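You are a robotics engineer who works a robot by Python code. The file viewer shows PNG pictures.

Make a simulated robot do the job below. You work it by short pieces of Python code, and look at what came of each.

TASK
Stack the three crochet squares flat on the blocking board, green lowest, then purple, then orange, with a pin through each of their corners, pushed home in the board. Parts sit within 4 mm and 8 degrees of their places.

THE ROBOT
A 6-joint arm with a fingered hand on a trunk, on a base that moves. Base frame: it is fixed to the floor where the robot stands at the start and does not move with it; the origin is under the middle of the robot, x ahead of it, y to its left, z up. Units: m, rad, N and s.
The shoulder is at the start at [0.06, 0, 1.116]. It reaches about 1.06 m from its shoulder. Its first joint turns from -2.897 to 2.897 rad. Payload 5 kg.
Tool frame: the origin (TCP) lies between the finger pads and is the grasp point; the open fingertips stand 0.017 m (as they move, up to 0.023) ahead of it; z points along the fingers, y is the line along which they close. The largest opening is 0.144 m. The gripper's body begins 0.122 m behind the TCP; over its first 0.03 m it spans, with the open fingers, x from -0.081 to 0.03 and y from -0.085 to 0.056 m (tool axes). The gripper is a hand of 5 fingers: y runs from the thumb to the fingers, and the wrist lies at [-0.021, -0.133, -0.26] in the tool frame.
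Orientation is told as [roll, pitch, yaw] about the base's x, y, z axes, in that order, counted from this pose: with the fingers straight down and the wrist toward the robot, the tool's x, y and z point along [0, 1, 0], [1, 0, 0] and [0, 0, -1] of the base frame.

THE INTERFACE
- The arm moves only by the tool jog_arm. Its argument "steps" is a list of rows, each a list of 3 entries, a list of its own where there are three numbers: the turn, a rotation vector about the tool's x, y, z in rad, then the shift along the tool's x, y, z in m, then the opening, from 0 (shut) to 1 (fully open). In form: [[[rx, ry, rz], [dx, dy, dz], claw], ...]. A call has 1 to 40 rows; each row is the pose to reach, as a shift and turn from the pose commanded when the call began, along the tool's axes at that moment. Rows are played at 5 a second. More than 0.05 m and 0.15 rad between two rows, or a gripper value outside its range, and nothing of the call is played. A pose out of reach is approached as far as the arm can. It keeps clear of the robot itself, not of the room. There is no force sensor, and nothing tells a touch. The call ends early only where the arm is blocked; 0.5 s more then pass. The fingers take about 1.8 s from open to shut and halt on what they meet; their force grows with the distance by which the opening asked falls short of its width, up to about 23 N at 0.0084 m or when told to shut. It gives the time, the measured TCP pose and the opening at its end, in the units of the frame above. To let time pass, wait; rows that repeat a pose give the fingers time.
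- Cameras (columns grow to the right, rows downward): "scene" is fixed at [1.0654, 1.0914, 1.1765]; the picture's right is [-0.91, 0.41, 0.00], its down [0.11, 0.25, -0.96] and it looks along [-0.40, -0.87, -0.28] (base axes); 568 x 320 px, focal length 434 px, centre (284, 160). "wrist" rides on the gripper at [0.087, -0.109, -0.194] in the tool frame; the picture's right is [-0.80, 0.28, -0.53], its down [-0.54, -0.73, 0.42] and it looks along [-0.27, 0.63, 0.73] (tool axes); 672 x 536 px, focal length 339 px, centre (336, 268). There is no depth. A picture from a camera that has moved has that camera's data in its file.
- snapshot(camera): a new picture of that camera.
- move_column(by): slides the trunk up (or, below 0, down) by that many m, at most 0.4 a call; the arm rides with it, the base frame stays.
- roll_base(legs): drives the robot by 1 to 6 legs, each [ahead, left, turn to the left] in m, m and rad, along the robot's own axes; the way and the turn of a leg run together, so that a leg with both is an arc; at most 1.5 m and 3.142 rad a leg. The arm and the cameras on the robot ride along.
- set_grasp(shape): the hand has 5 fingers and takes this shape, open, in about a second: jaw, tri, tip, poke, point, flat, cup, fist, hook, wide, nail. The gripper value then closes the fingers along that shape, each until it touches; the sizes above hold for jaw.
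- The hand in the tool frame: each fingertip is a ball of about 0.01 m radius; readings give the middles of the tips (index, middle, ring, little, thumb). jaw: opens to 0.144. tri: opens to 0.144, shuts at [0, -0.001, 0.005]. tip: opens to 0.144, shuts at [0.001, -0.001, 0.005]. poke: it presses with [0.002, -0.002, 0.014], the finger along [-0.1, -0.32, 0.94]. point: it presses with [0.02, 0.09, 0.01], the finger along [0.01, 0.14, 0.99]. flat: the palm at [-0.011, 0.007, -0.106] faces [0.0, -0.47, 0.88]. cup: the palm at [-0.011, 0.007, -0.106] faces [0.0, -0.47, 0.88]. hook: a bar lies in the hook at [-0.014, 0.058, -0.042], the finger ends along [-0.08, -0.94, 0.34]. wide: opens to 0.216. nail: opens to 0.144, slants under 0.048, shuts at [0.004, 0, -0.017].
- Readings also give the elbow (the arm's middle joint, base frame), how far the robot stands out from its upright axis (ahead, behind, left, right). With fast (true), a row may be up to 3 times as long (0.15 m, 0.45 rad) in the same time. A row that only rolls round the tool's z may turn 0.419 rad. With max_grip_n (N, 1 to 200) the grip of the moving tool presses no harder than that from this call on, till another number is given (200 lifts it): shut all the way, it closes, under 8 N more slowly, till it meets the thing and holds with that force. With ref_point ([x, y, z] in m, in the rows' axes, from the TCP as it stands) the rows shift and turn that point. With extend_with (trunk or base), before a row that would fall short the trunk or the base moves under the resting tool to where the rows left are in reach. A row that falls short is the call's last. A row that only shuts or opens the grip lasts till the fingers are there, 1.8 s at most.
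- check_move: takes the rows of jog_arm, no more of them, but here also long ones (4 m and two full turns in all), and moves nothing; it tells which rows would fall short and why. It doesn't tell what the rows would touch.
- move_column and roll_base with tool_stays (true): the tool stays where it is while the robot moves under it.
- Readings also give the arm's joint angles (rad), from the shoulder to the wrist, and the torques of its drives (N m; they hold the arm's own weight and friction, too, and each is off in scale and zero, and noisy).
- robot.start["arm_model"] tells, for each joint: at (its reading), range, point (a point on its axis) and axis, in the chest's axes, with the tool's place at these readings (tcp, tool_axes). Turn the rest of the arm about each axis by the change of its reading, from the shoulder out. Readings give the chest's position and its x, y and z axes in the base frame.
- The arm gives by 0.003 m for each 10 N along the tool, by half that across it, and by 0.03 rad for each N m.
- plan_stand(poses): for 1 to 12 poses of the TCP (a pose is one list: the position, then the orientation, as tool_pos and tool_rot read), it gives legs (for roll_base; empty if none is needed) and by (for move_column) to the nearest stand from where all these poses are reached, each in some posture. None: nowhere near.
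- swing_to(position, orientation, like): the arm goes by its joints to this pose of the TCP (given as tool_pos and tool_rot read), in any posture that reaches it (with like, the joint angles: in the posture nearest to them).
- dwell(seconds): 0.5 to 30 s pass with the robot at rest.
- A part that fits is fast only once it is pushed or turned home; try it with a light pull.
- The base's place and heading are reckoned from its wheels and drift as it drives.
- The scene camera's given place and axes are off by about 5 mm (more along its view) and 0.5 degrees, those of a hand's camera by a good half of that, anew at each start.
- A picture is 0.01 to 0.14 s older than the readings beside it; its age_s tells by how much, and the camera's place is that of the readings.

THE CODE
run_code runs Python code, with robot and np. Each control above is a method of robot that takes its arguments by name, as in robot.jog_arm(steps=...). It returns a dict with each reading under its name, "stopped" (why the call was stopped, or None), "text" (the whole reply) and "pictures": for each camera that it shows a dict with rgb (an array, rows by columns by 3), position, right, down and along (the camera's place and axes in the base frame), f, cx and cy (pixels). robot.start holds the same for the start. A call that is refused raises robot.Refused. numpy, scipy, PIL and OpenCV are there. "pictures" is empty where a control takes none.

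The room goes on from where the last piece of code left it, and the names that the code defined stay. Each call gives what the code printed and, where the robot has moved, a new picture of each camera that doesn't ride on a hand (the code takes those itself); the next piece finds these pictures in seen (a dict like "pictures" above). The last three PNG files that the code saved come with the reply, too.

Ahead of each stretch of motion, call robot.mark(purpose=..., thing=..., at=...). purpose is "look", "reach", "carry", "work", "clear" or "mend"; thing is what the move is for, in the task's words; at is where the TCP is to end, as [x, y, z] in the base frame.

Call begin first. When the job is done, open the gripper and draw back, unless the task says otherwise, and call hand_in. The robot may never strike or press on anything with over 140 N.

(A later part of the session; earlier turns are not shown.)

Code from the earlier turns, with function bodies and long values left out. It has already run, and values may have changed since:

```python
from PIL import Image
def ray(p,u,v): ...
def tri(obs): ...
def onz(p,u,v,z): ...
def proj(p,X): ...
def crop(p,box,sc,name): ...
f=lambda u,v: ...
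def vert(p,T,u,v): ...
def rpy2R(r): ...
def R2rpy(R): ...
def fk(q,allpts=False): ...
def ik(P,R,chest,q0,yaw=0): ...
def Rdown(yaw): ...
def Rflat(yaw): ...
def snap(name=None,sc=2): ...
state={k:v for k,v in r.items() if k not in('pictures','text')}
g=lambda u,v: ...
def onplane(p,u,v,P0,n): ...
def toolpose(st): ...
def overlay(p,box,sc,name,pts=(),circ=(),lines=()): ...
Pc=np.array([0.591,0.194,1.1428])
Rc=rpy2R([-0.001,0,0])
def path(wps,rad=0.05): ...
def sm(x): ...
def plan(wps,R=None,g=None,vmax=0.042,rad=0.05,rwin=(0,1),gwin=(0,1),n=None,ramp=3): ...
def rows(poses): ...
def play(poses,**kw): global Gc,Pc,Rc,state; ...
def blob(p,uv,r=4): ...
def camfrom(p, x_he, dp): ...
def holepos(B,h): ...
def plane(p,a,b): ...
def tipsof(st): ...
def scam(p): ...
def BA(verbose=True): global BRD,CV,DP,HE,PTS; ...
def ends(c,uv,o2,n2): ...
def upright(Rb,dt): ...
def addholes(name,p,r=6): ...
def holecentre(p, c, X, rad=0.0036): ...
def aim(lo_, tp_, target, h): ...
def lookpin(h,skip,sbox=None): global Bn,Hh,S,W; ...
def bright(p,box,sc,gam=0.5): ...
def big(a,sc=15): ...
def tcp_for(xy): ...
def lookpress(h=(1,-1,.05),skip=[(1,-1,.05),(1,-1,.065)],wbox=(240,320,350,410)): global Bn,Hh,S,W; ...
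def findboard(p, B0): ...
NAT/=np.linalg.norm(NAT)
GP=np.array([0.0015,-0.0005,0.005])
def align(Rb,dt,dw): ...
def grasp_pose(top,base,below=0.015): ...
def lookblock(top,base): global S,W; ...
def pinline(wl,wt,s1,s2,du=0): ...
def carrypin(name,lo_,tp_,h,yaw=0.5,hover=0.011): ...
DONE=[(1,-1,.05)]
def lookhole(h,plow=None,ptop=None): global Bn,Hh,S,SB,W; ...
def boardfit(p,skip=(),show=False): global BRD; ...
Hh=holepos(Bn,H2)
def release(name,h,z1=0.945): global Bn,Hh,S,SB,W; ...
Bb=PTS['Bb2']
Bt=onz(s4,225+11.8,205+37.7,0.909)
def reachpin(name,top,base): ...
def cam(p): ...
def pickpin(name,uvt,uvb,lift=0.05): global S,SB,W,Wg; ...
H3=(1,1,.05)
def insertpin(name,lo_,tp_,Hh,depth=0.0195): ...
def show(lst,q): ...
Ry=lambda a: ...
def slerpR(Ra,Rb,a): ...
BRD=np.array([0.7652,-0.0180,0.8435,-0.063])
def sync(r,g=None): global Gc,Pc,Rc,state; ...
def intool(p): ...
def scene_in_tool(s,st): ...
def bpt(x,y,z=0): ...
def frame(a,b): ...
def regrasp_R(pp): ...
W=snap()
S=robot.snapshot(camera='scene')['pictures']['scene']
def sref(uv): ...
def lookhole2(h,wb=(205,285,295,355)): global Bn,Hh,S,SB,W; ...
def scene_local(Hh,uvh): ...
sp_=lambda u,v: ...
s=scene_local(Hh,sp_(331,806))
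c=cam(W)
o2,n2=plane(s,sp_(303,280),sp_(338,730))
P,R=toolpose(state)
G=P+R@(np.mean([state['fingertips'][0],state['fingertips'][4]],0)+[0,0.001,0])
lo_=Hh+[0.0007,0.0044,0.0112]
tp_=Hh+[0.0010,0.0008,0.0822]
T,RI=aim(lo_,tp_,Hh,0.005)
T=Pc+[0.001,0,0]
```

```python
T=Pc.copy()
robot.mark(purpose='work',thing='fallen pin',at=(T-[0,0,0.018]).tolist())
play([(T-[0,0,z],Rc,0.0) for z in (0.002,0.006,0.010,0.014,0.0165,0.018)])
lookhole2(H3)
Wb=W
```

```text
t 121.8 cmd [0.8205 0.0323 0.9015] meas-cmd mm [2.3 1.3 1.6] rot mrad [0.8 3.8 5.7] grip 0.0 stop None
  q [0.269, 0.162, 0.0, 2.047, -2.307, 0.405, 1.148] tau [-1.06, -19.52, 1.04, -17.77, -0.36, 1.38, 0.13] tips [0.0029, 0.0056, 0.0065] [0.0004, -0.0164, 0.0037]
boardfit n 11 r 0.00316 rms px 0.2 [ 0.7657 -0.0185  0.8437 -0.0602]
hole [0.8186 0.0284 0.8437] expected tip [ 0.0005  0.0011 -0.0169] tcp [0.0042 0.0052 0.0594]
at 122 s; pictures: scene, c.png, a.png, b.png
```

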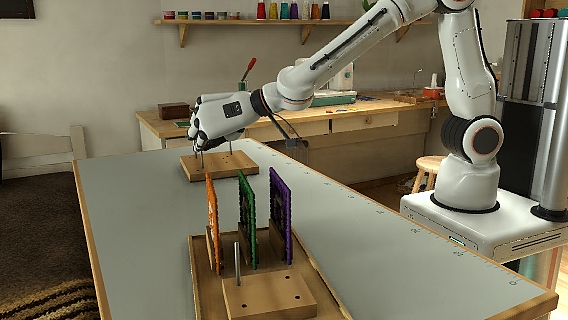

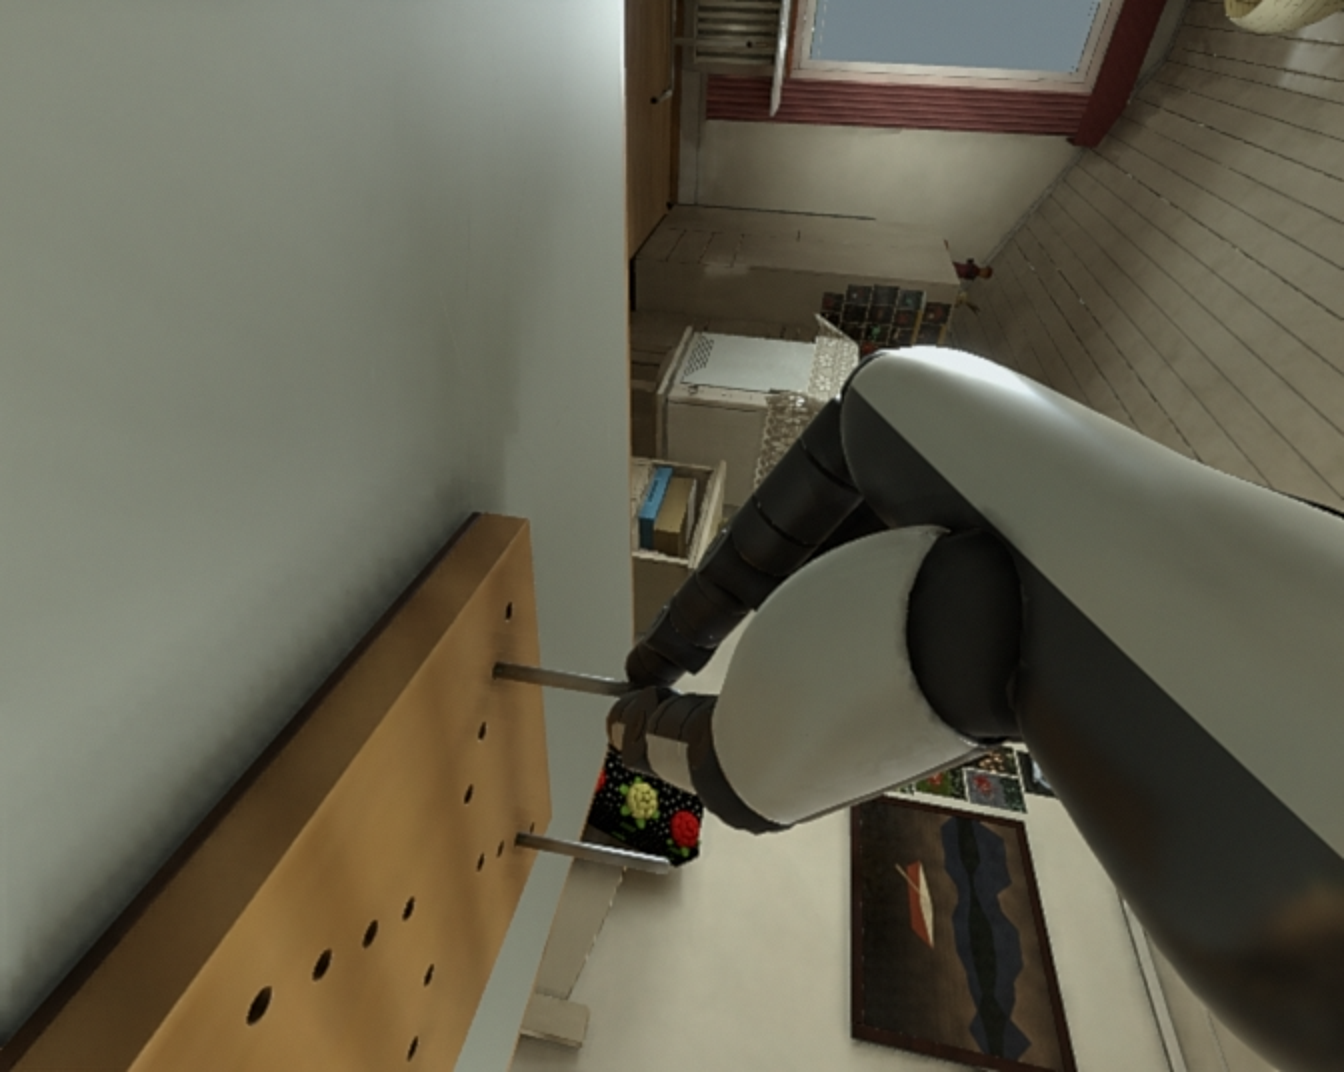

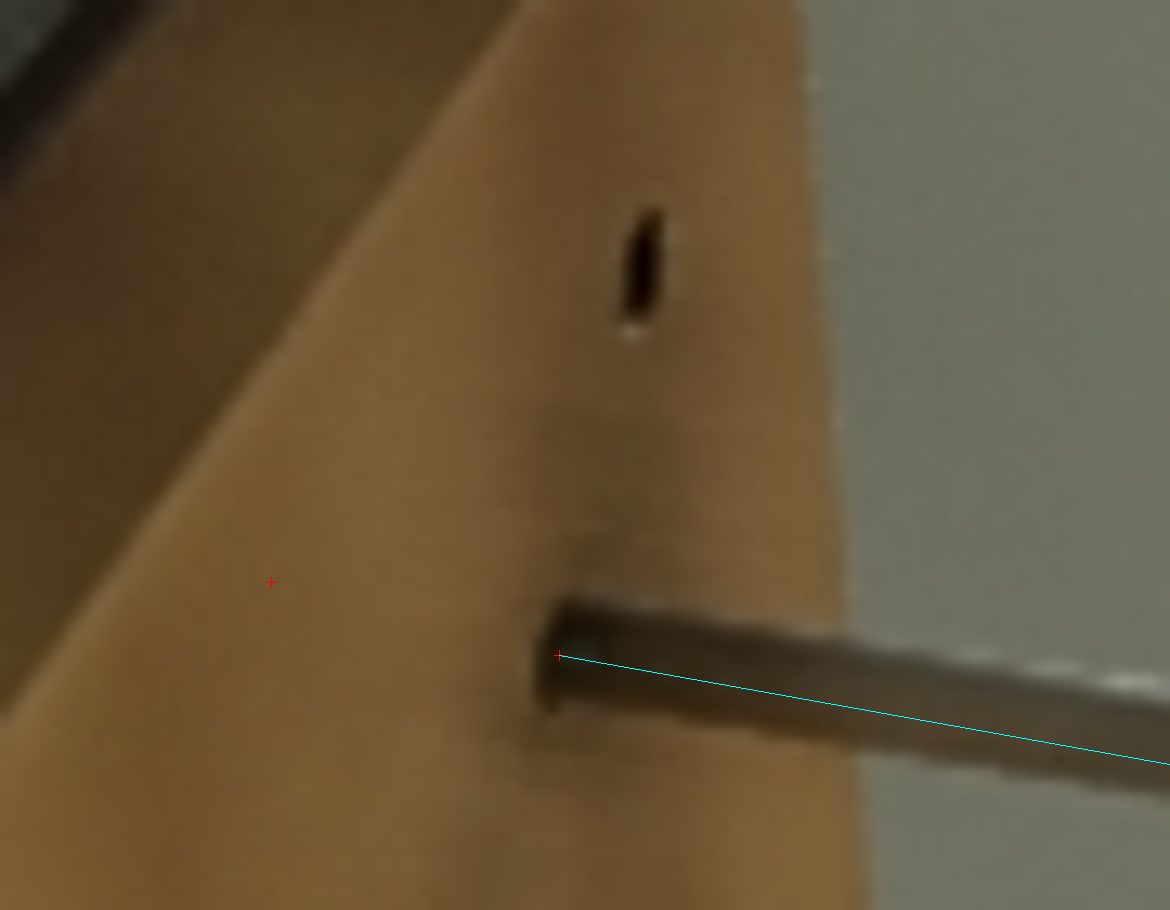

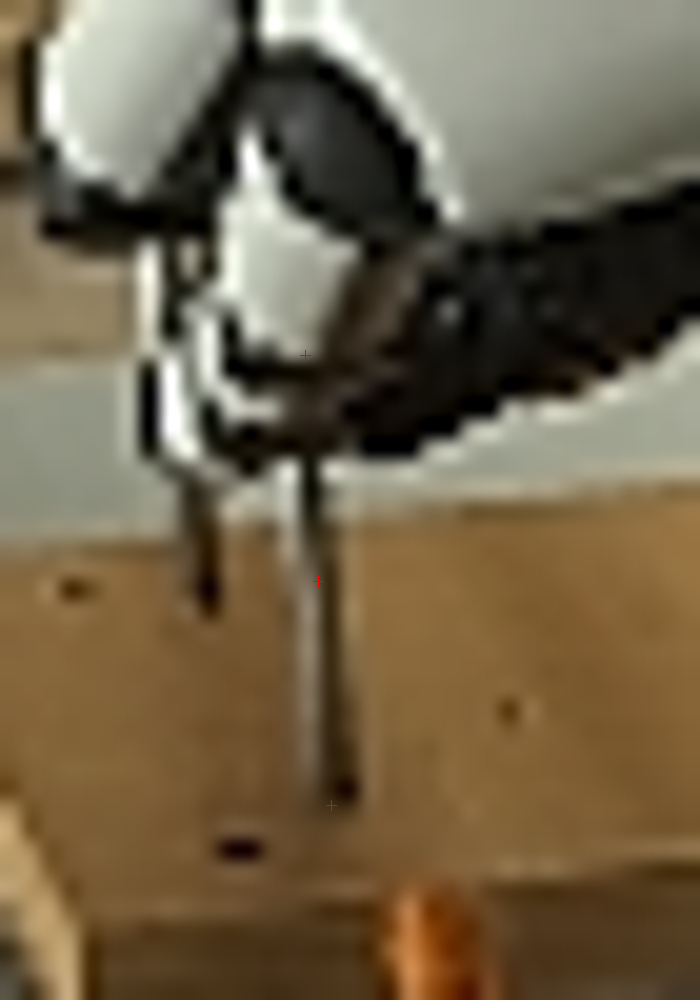

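```python
T=Pc+[0.0015,-0.0032,0.001]
back=-Rc[:,2]
robot.mark(purpose='clear',thing='third pin',at=(T+back*0.04+[0,0,0.015]).tolist())
play([((Pc+T)/2,Rc,0.0),(T,Rc,0.0),(T,Rc,0.16),(T+back*0.006+[0,0,0.002],Rc,0.2),(T+back*0.02+[0,0,0.007],Rc,0.2),(T+back*0.04+[0,0,0.015],Rc,0.2)])
DONE.append(H3)
W=snap('c.png');S=robot.snapshot(camera='scene')['pictures']['scene']
Bn,_=boardfit(W,skip=DONE)
overlay(cam(W),(190,280,330,460),6,'a.png',lines=[[holepos(Bn,h),holepos(Bn,h)+[0,0,0.065]] for h in DONE])
overlay(scam(S),(180,120,250,180),16,'b.png',pts=[holepos(BRD,h)+[0.001,0,z] for h in DONE for z in (0,.067)])
Tg,Rg,d=grasp_pose(Bt,Bb);Tg=Tg-[0.0005,0.0007,-0.0004]
ps_=plan([[Pc[0]+0.01,Pc[1]+0.06,1.02],np.r_[(Tg-d*0.12)[:2],1.02],Tg-d*0.03,Tg],R=Rg,g=0.2,rad=[0.07,0.07,0.01],rwin=(0.05,0.7))
ch=np.array(state['chest position'])
show([(p_.round(3),p_,r_) for p_,r_,_ in ps_],state['joint angles'])
print(len(ps_),robot.check_move(steps=rows(ps_))['text'][:200])
```

```text
t 124.5 cmd [0.8127 0.0608 0.94  ] meas-cmd mm [ 2.1  0.1 -0.7] rot mrad [0.3 5.8 5.7] grip 0.0259 stop None
  q [0.209, 0.077, 0.0, 2.053, -2.018, 0.408, 0.874] tau [-0.88, -19.78, 0.35, -20.55, -0.76, 1.13, 0.04] tips [-0.0005, 0.0243, 0.0056] [-0.0005, -0.0261, 0.0042]
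boardfit n 12 r 0.00314 rms px 0.18 [ 0.7645 -0.0199  0.8443 -0.0614]
[0.814 0.067 0.948] [ 0.19  0.06  0.    2.05 -1.95  0.42  0.81] 0.0
[0.816 0.079 0.965] [ 0.16  0.04  0.    2.03 -1.83  0.44  0.68] 0.0
[0.819 0.1   0.988] [ 0.13  0.01  0.    1.98 -1.54  0.43  0.41] 0.0
[0.825 0.135 1.009] [ 0.1  -0.    0.    1.9  -1.17  0.46  0.06] 0.0
[0.833 0.174 1.019] [ 0.06  0.    0.    1.83 -0.88  0.52 -0.21] 0.0
[0.84  0.215 1.02 ] [ 0.03  0.03  0.    1.75 -0.64  0.59 -0.41] 0.0
[0.848 0.256 1.02 ] [ 0.01  0.06  0.    1.68 -0.43  0.66 -0.59] 0.0
[0.855 0.297 1.02 ] [-0.01  0.11  0.    1.6  -0.26  0.75 -0.73] 0.0
[0.863 0.338 1.02 ] [-0.02  0.16  0.    1.51 -0.13  0.84 -0.83] 0.0
[0.87  0.379 1.02 ] [-0.04  0.22  0.    1.43 -0.03  0.92 -0.89] 0.0
[0.878 0.419 1.02 ] [-0.06  0.28  0.    1.35  0.05  0.99 -0.92] 0.0
[0.886 0.46  1.02 ] [-0.09  0.34  0.    1.27  0.09  1.04 -0.93] 0.0
[0.893 0.501 1.02 ] [-0.14  0.39  0.    1.2   0.1   1.06 -0.88] 0.0
[0.901 0.542 1.018] [-0.21  0.44  0.    1.13  0.04  1.05 -0.79] 0.0
[0.907 0.578 1.001] [-0.26  0.49  0.    1.11  0.02  1.01 -0.72] 0.0
[0.909 0.587 0.962] [-0.28  0.5   0.    1.19  0.07  0.9  -0.71] 0.0
[0.909 0.586 0.931] [-0.28  0.51  0.    1.25  0.11  0.82 -0.72] 0.0
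[0.909 0.586 0.91 ] [-0.28  0.51  0.    1.29  0.15  0.76 -0.73] 0.0
[0.909 0.586 0.899] [-0.28  0.52  0.    1.31  0.17  0.74 -0.73] 0.0
19 every row is in reach
fingertips at the last pose, as now bent (base frame): [[0.93, 0.601, 0.895], [0.907, 0.571, 0.965], [0.916, 0.548, 0.977], [0.923, 0.533, 0.986], [0.889, 0.572, 0.893]]
at 124 s; pictures: scene, c.png, a.png, b.png
```

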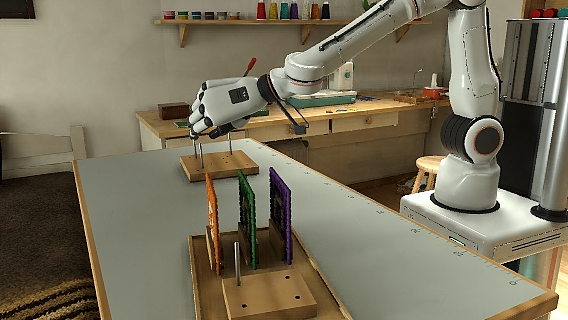

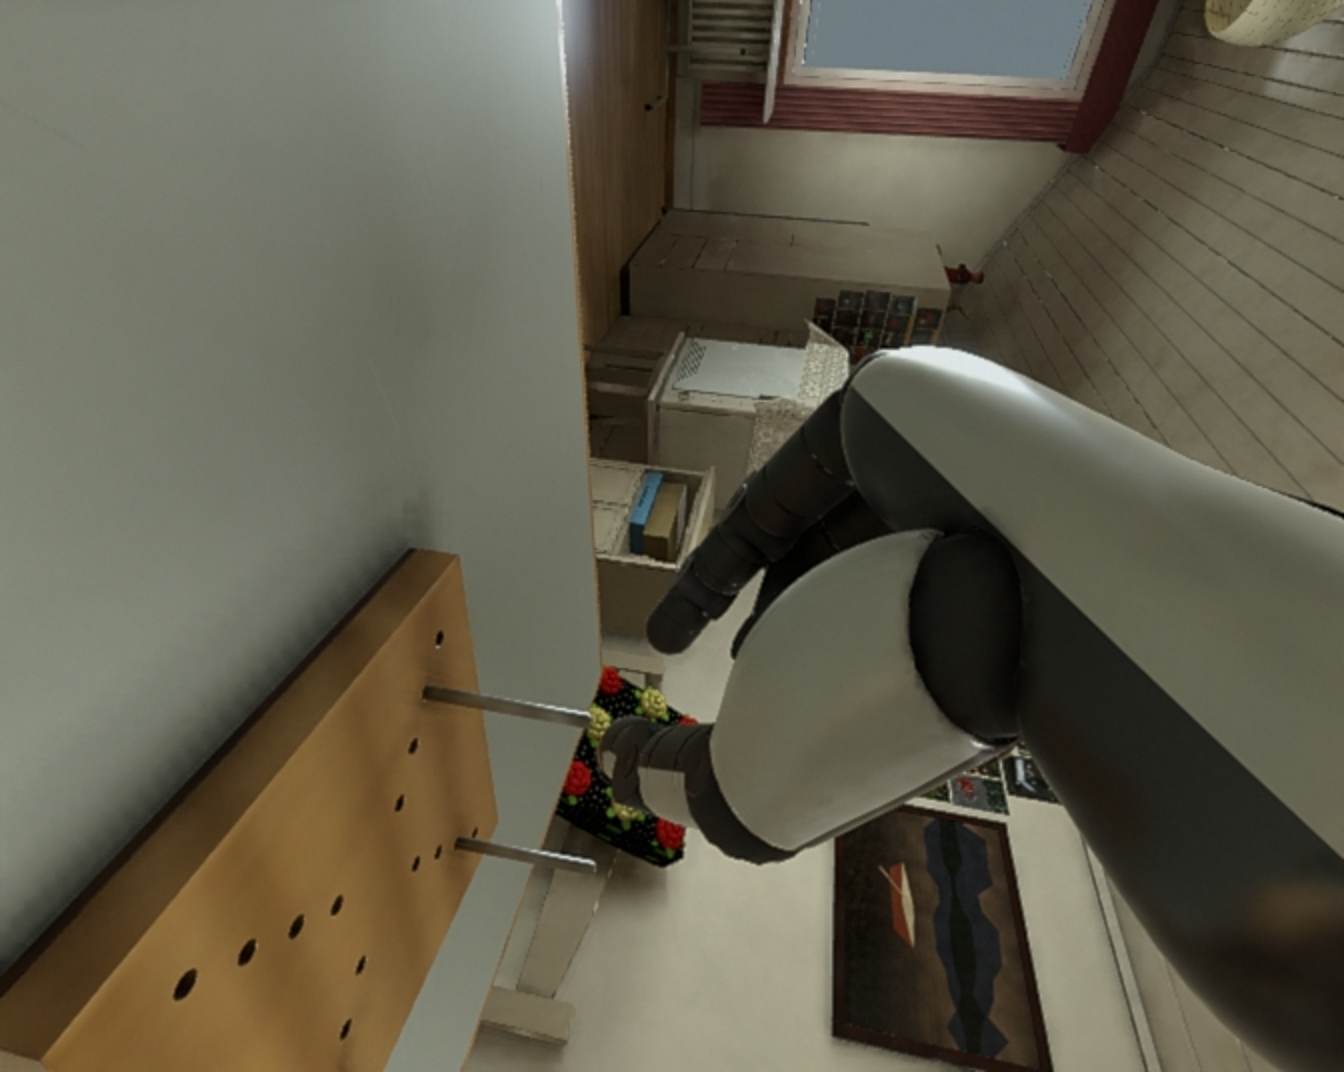

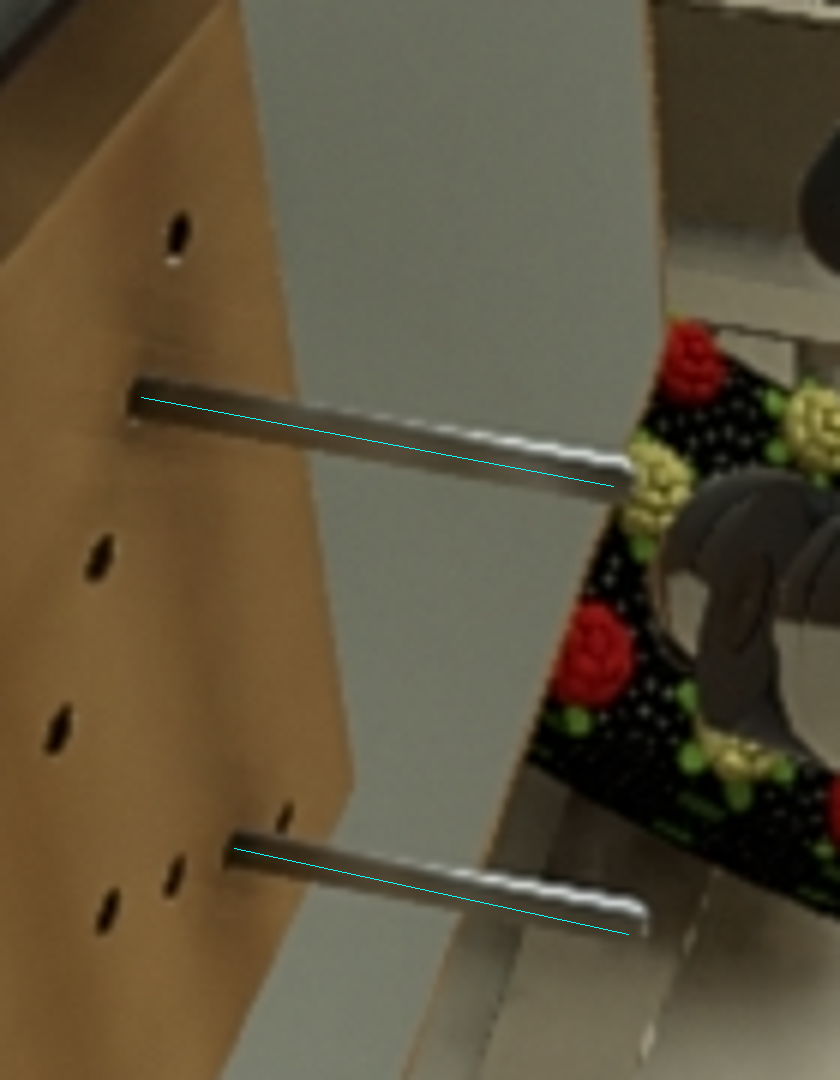

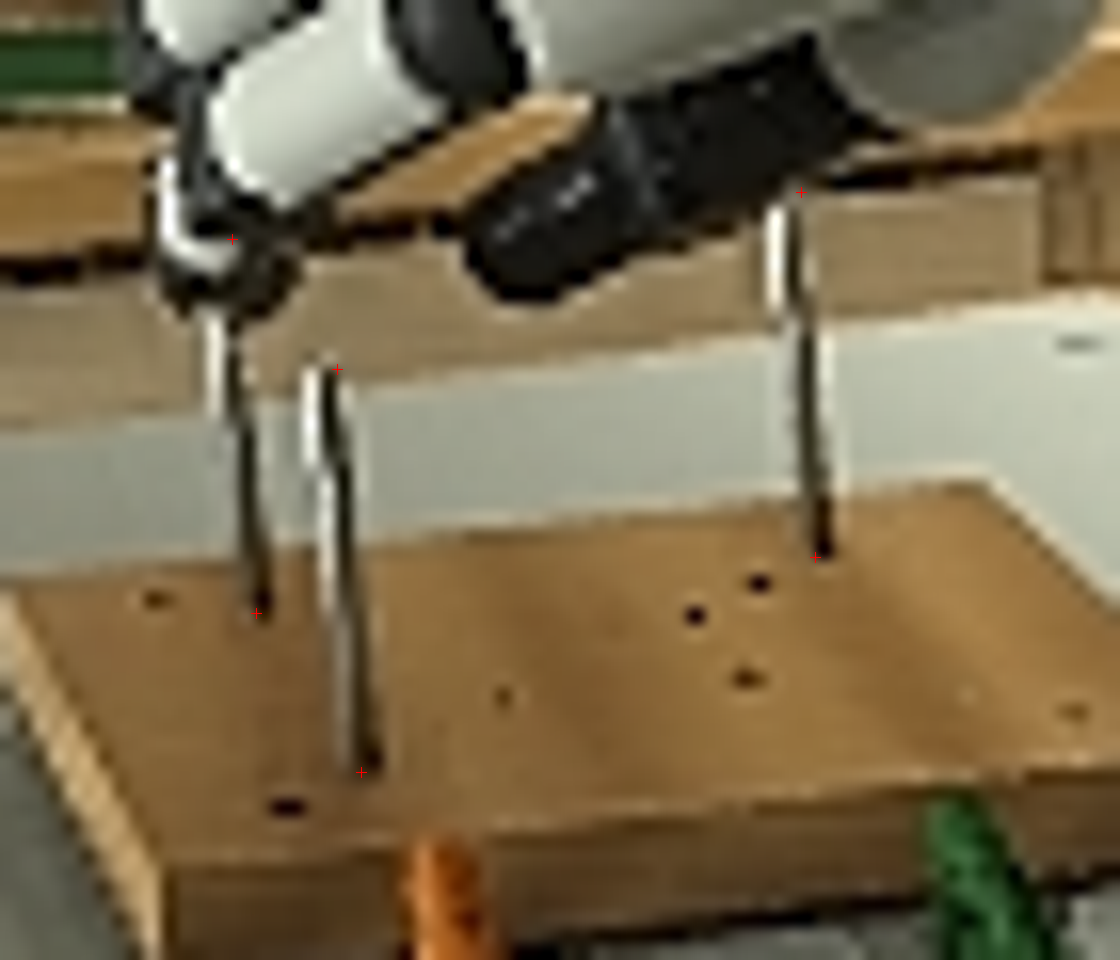

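```python
YG=0.48
def grasp_pose(top,base,below=0.013):
    d=(base-top)/np.linalg.norm(base-top);Rg=align(Rdown(YG),NAT,d)
    return top+d*below-Rg@GP,Rg,d
Tg,Rg,d=grasp_pose(Bt,Bb);Tg=Tg-[0.0005,0.0003,-0.0004]
ps_=plan([[Pc[0]+0.01,Pc[1]+0.06,1.02],np.r_[(Tg-d*0.12)[:2],1.02],Tg-d*0.03,Tg],R=Rg,g=0.17,vmax=0.037,rad=[0.07,0.06,0.01],rwin=(0.05,0.7))
robot.mark(purpose='reach',thing='fourth pin',at=Tg.tolist())
play(ps_);lookblock(Bt,Bb)
Image.fromarray(W['rgb']).resize((1344,1072),Image.BICUBIC).save('c.png')
```

```text
t 129.7 cmd [0.9091 0.5865 0.9014] meas-cmd mm [-0.   1.4 -0.3] rot mrad [-1.6  1.8  2.8] grip 0.0234 stop None
  q [-0.302, 0.49, 0.0, 1.344, 0.023, 0.684, -0.482] tau [-1.38, -30.88, 0.97, -20.97, 0.56, -2.07, -0.14] tips [0.0003, 0.0228, 0.0061] [-0.0006, -0.0242, 0.0039]
scene box 213 209
at 130 s; pictures: scene, a.png, b.png, c.png
```

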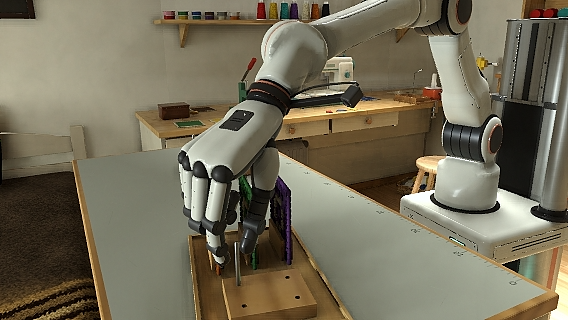

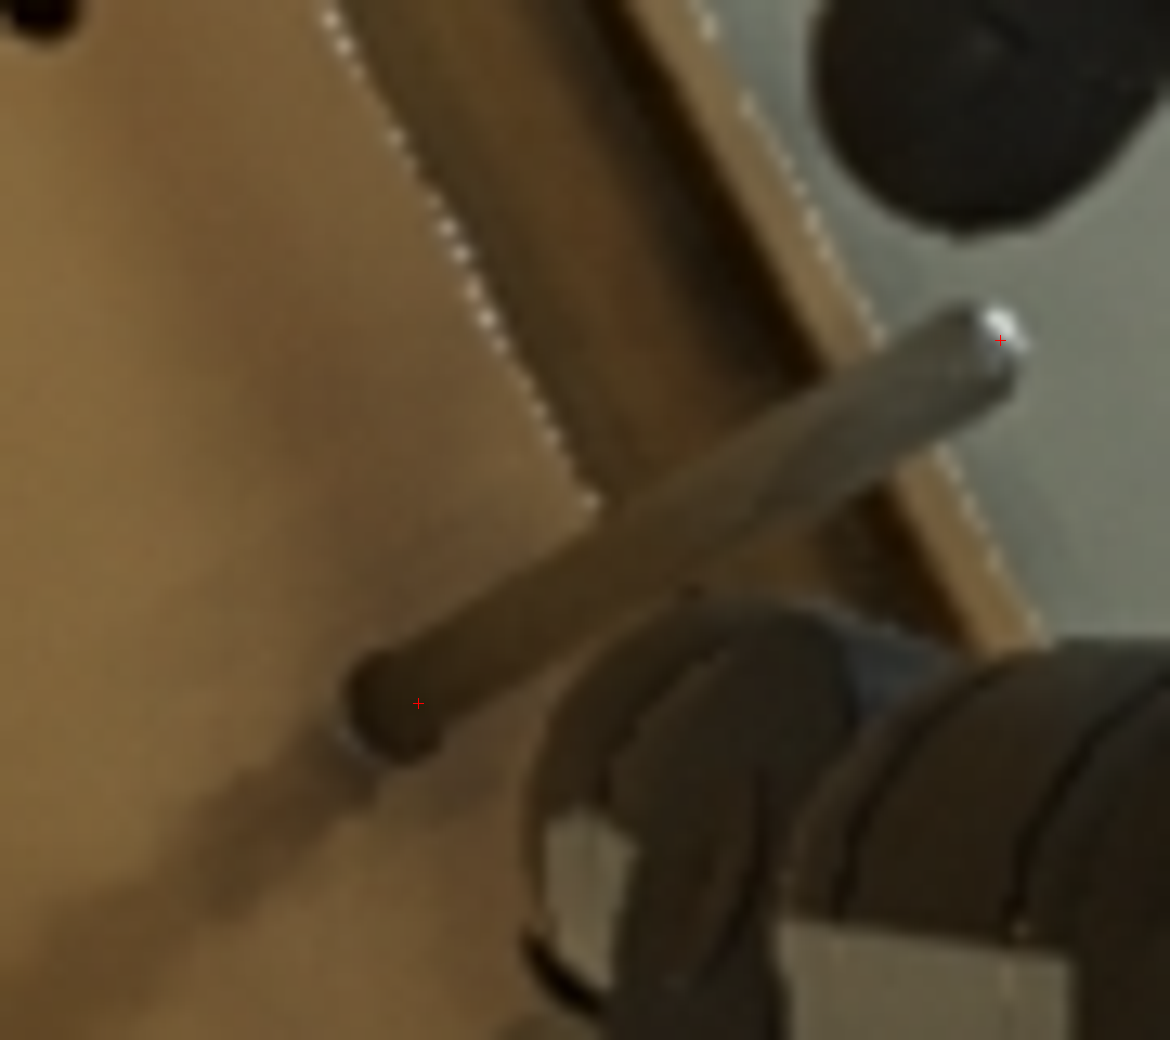

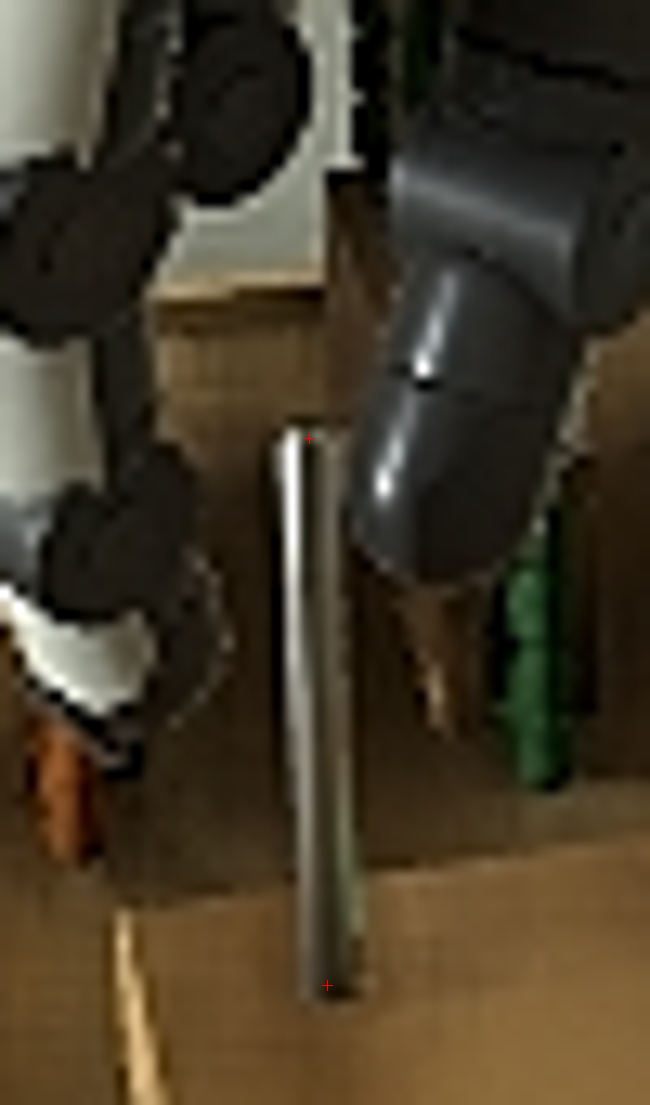

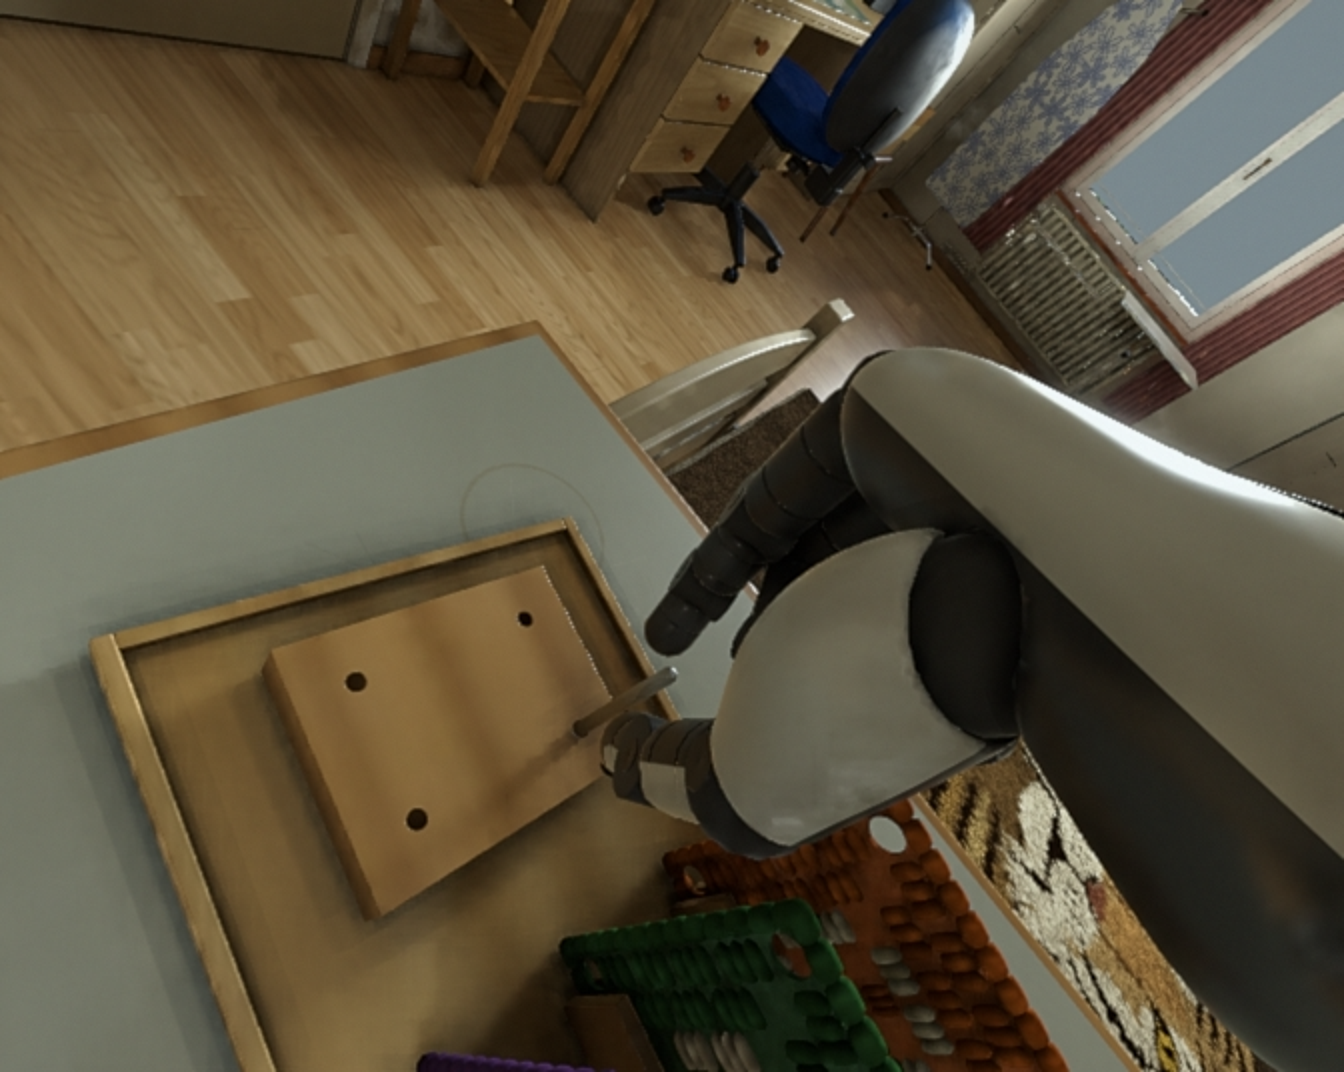

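```python
WB=W
pickpin('fourth pin',(260+970/13,310+355/13),(260+400/13,310+705/13))
```

```text
top [0.9066 0.5885 0.909 ] base [0.9079 0.5882 0.8449] d [ 0.0202 -0.0053 -0.9998] shift [ 0.0001 -0.0017 -0.0001]
t 131.6 cmd [0.9076 0.5857 0.9014] meas-cmd mm [ 1.1 -0.1  0.2] rot mrad [-2.2  5.2  3.9] grip 0.0029 stop None
  q [-0.302, 0.475, 0.0, 1.377, 0.045, 0.646, -0.485] tau [-1.6, -30.38, 0.62, -21.18, 0.51, -2.08, -0.07] tips [0.0022, 0.0095, 0.0054] [0.0002, -0.013, 0.0036]
tip separation 0.022660317738284252
t 133.1 cmd [0.9066 0.586  0.9514] meas-cmd mm [ 1.9  1.5 -1.4] rot mrad [-2.2  5.2  3.9] grip 0.0008 stop None
  q [-0.304, 0.454, 0.0, 1.286, -0.024, 0.773, -0.48] tau [-1.17, -29.53, 0.93, -21.5, 0.57, -2.13, -0.18] tips [0.0022, 0.0095, 0.0054] [0.0002, -0.013, 0.0036]
scene box (np.int64(212), np.int64(187))
at 133 s; pictures: scene, a.png, b.png, c.png
```

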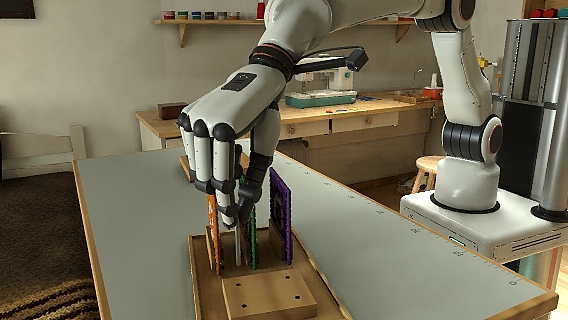

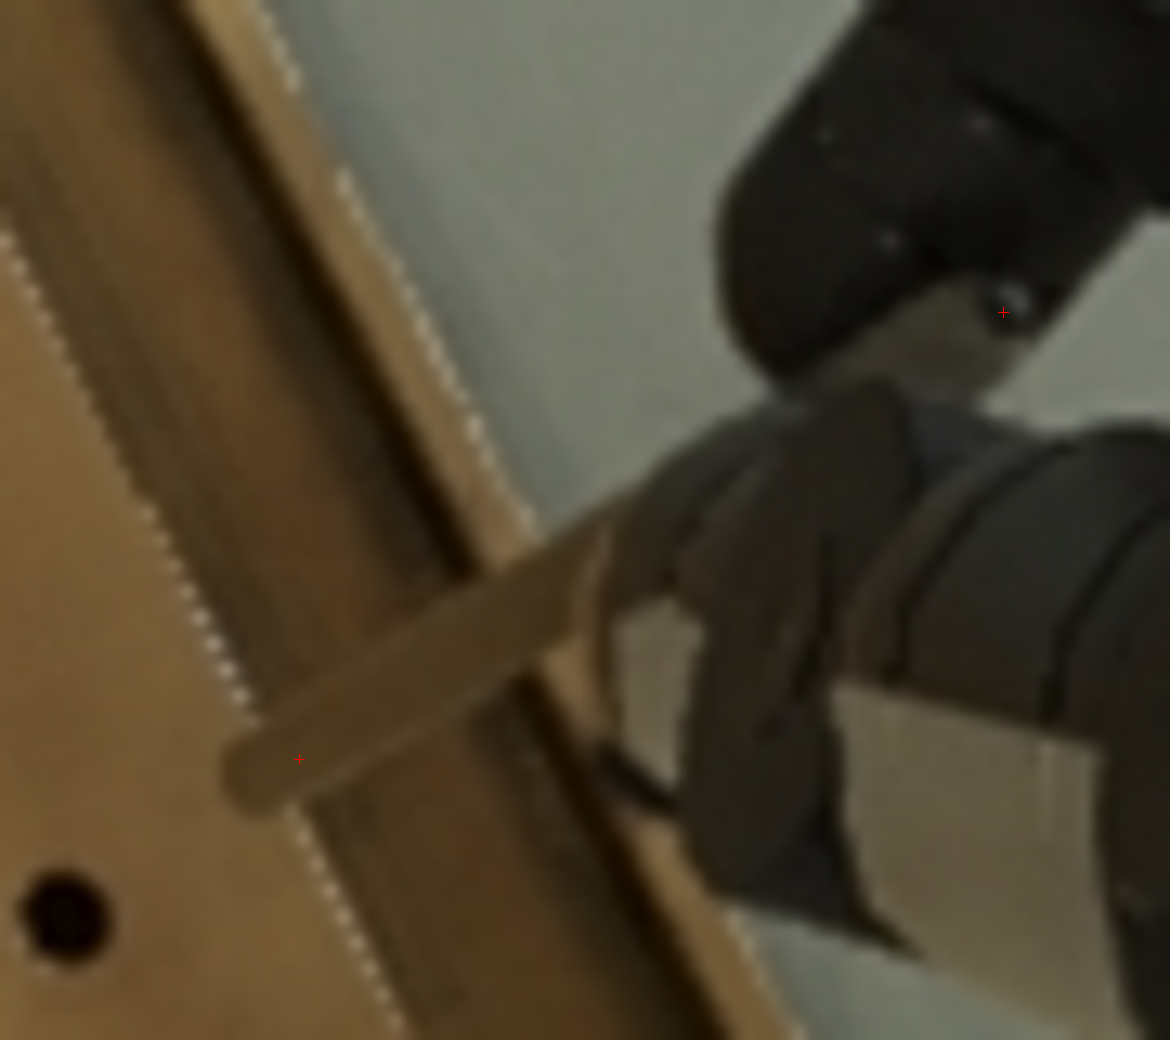

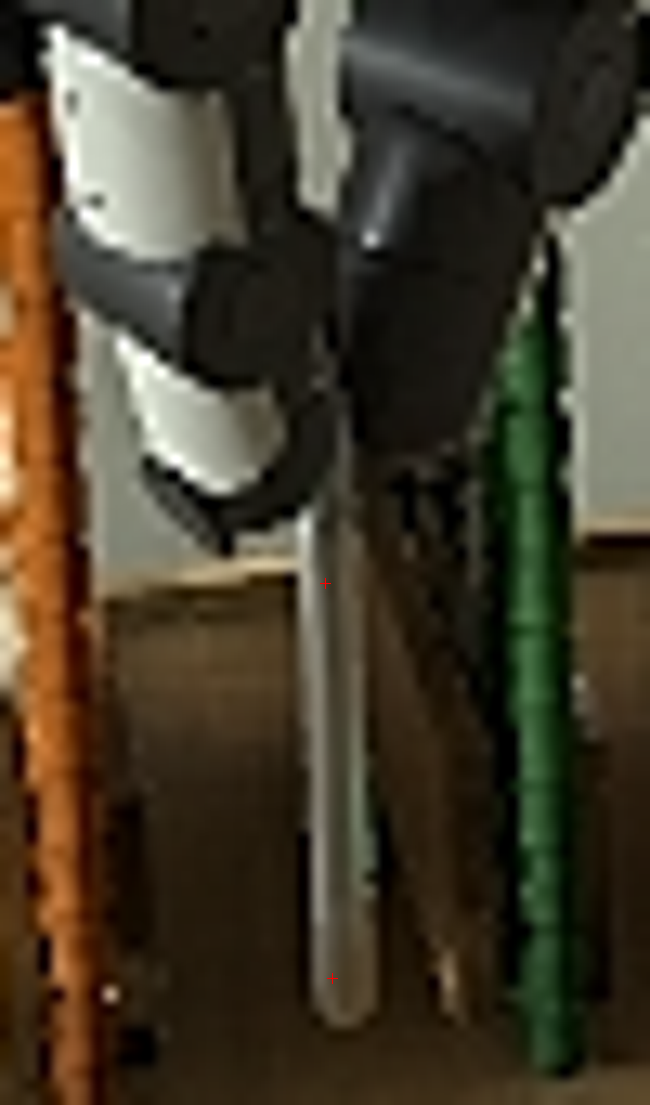

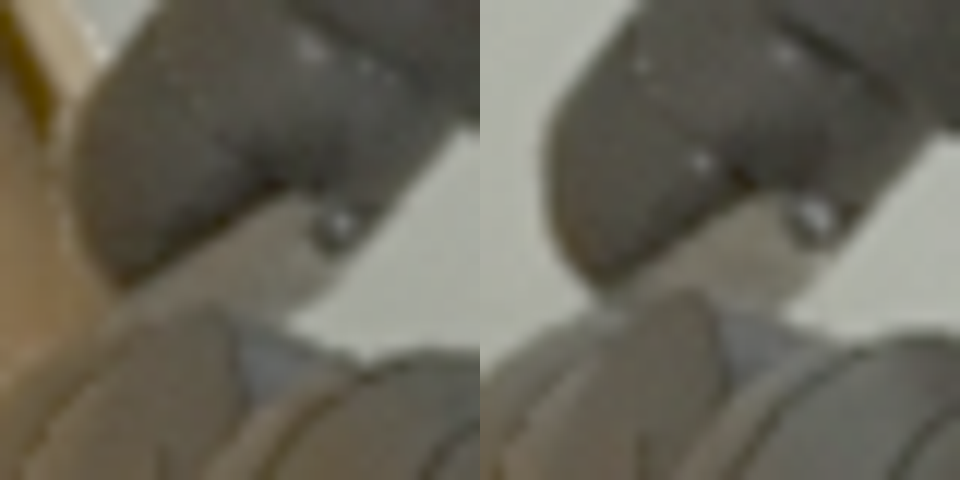

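```python
lo_,tp_=pinline((260+264/13,310+772/13),(260+978/13,310+325/13),(SB[0]+331/13,SB[1]+560/13),(SB[0]+345/13,SB[1]+1000/13))
H4=(-1,1,.05)
plow,pdir=carrypin('fourth pin',lo_,tp_,H4,hover=0.009)
```

```text
low [0.9079 0.589  0.8775] [ 0.0026 -0.0072  0.0721] top [0.9074 0.589  0.958 ] [ 0.0017  0.0006 -0.008 ] len 0.0804965976479666 dir [ 0.0105 -0.0971  0.9952] at tips [ 0.0019 -0.0007  0.005 ]
22 every row is in reach
fin
t 138.6 cmd [0.7185 0.0336 0.925 ] meas-cmd mm [-1.7  0.8  0.1] rot mrad [-0.2  3.6  0.6] grip 0.0008 stop None
  q [0.766, 0.279, 0.0, 1.59, 0.403, 1.347, -1.941] tau [-1.93, -24.48, 0.44, -18.78, 2.44, 0.73, -0.04] tips [0.0022, 0.0095, 0.0054] [0.0002, -0.013, 0.0036]
boardfit n 7 r 0.00307 rms px 0.06 [ 0.7633 -0.017   0.8429 -0.064 ]
hole [0.7166 0.0361 0.8429] expected ends [array([0.7155, 0.0359, 0.8526]), array([0.7158, 0.0359, 0.9321])]
scene box (np.int64(225), np.int64(124))
at 139 s; pictures: scene, a.png, b.png
```

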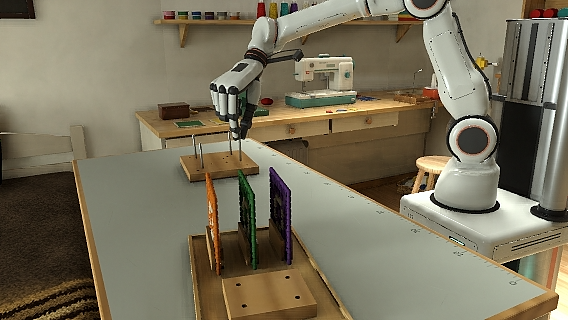

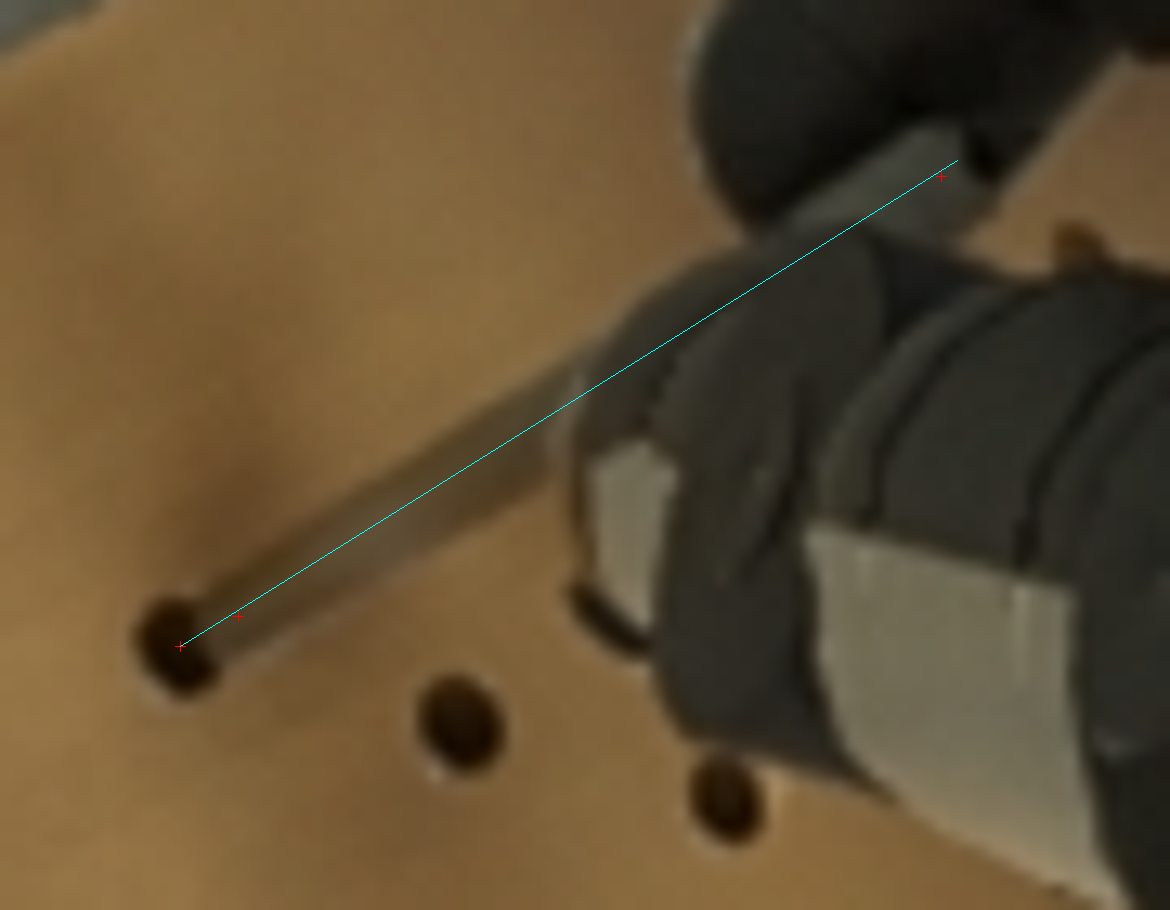

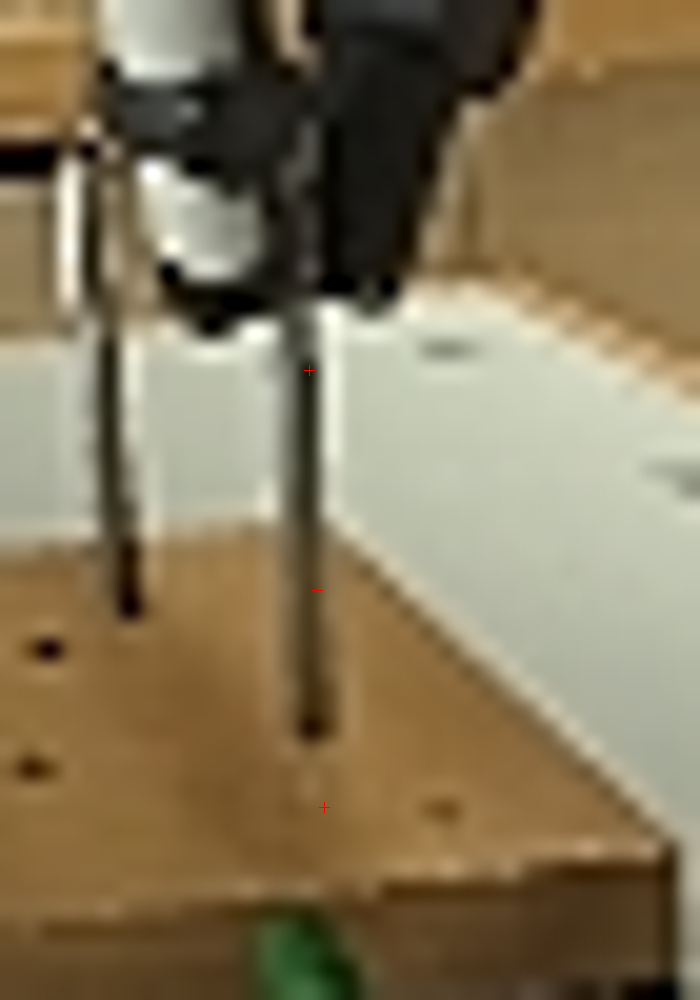

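```python
T=Pc+[0.0005,0.0002,-0.005]
robot.mark(purpose='carry',thing='fourth pin',at=T.tolist())
play(plan([T],n=2,ramp=0))
lookhole(H4,plow)
```

```text
t 139.2 cmd [0.719  0.0338 0.92  ] meas-cmd mm [1.3 0.3 0. ] rot mrad [1.5 4.5 0.8] grip 0.0008 stop None
  q [0.763, 0.284, 0.0, 1.595, 0.412, 1.335, -1.943] tau [-1.68, -23.86, 0.45, -19.15, 2.52, 0.81, -0.13] tips [0.0022, 0.0095, 0.0054] [0.0002, -0.013, 0.0036]
boardfit n 7 r 0.00305 rms px 0.1 [ 0.765  -0.0185  0.8426 -0.0643]
hole [0.7184 0.0346 0.8426] expected ends [array([0.7189, 0.0357, 0.8475])]
scene box (np.int64(224), np.int64(124))
at 139 s; pictures: scene, a.png, b.png
```

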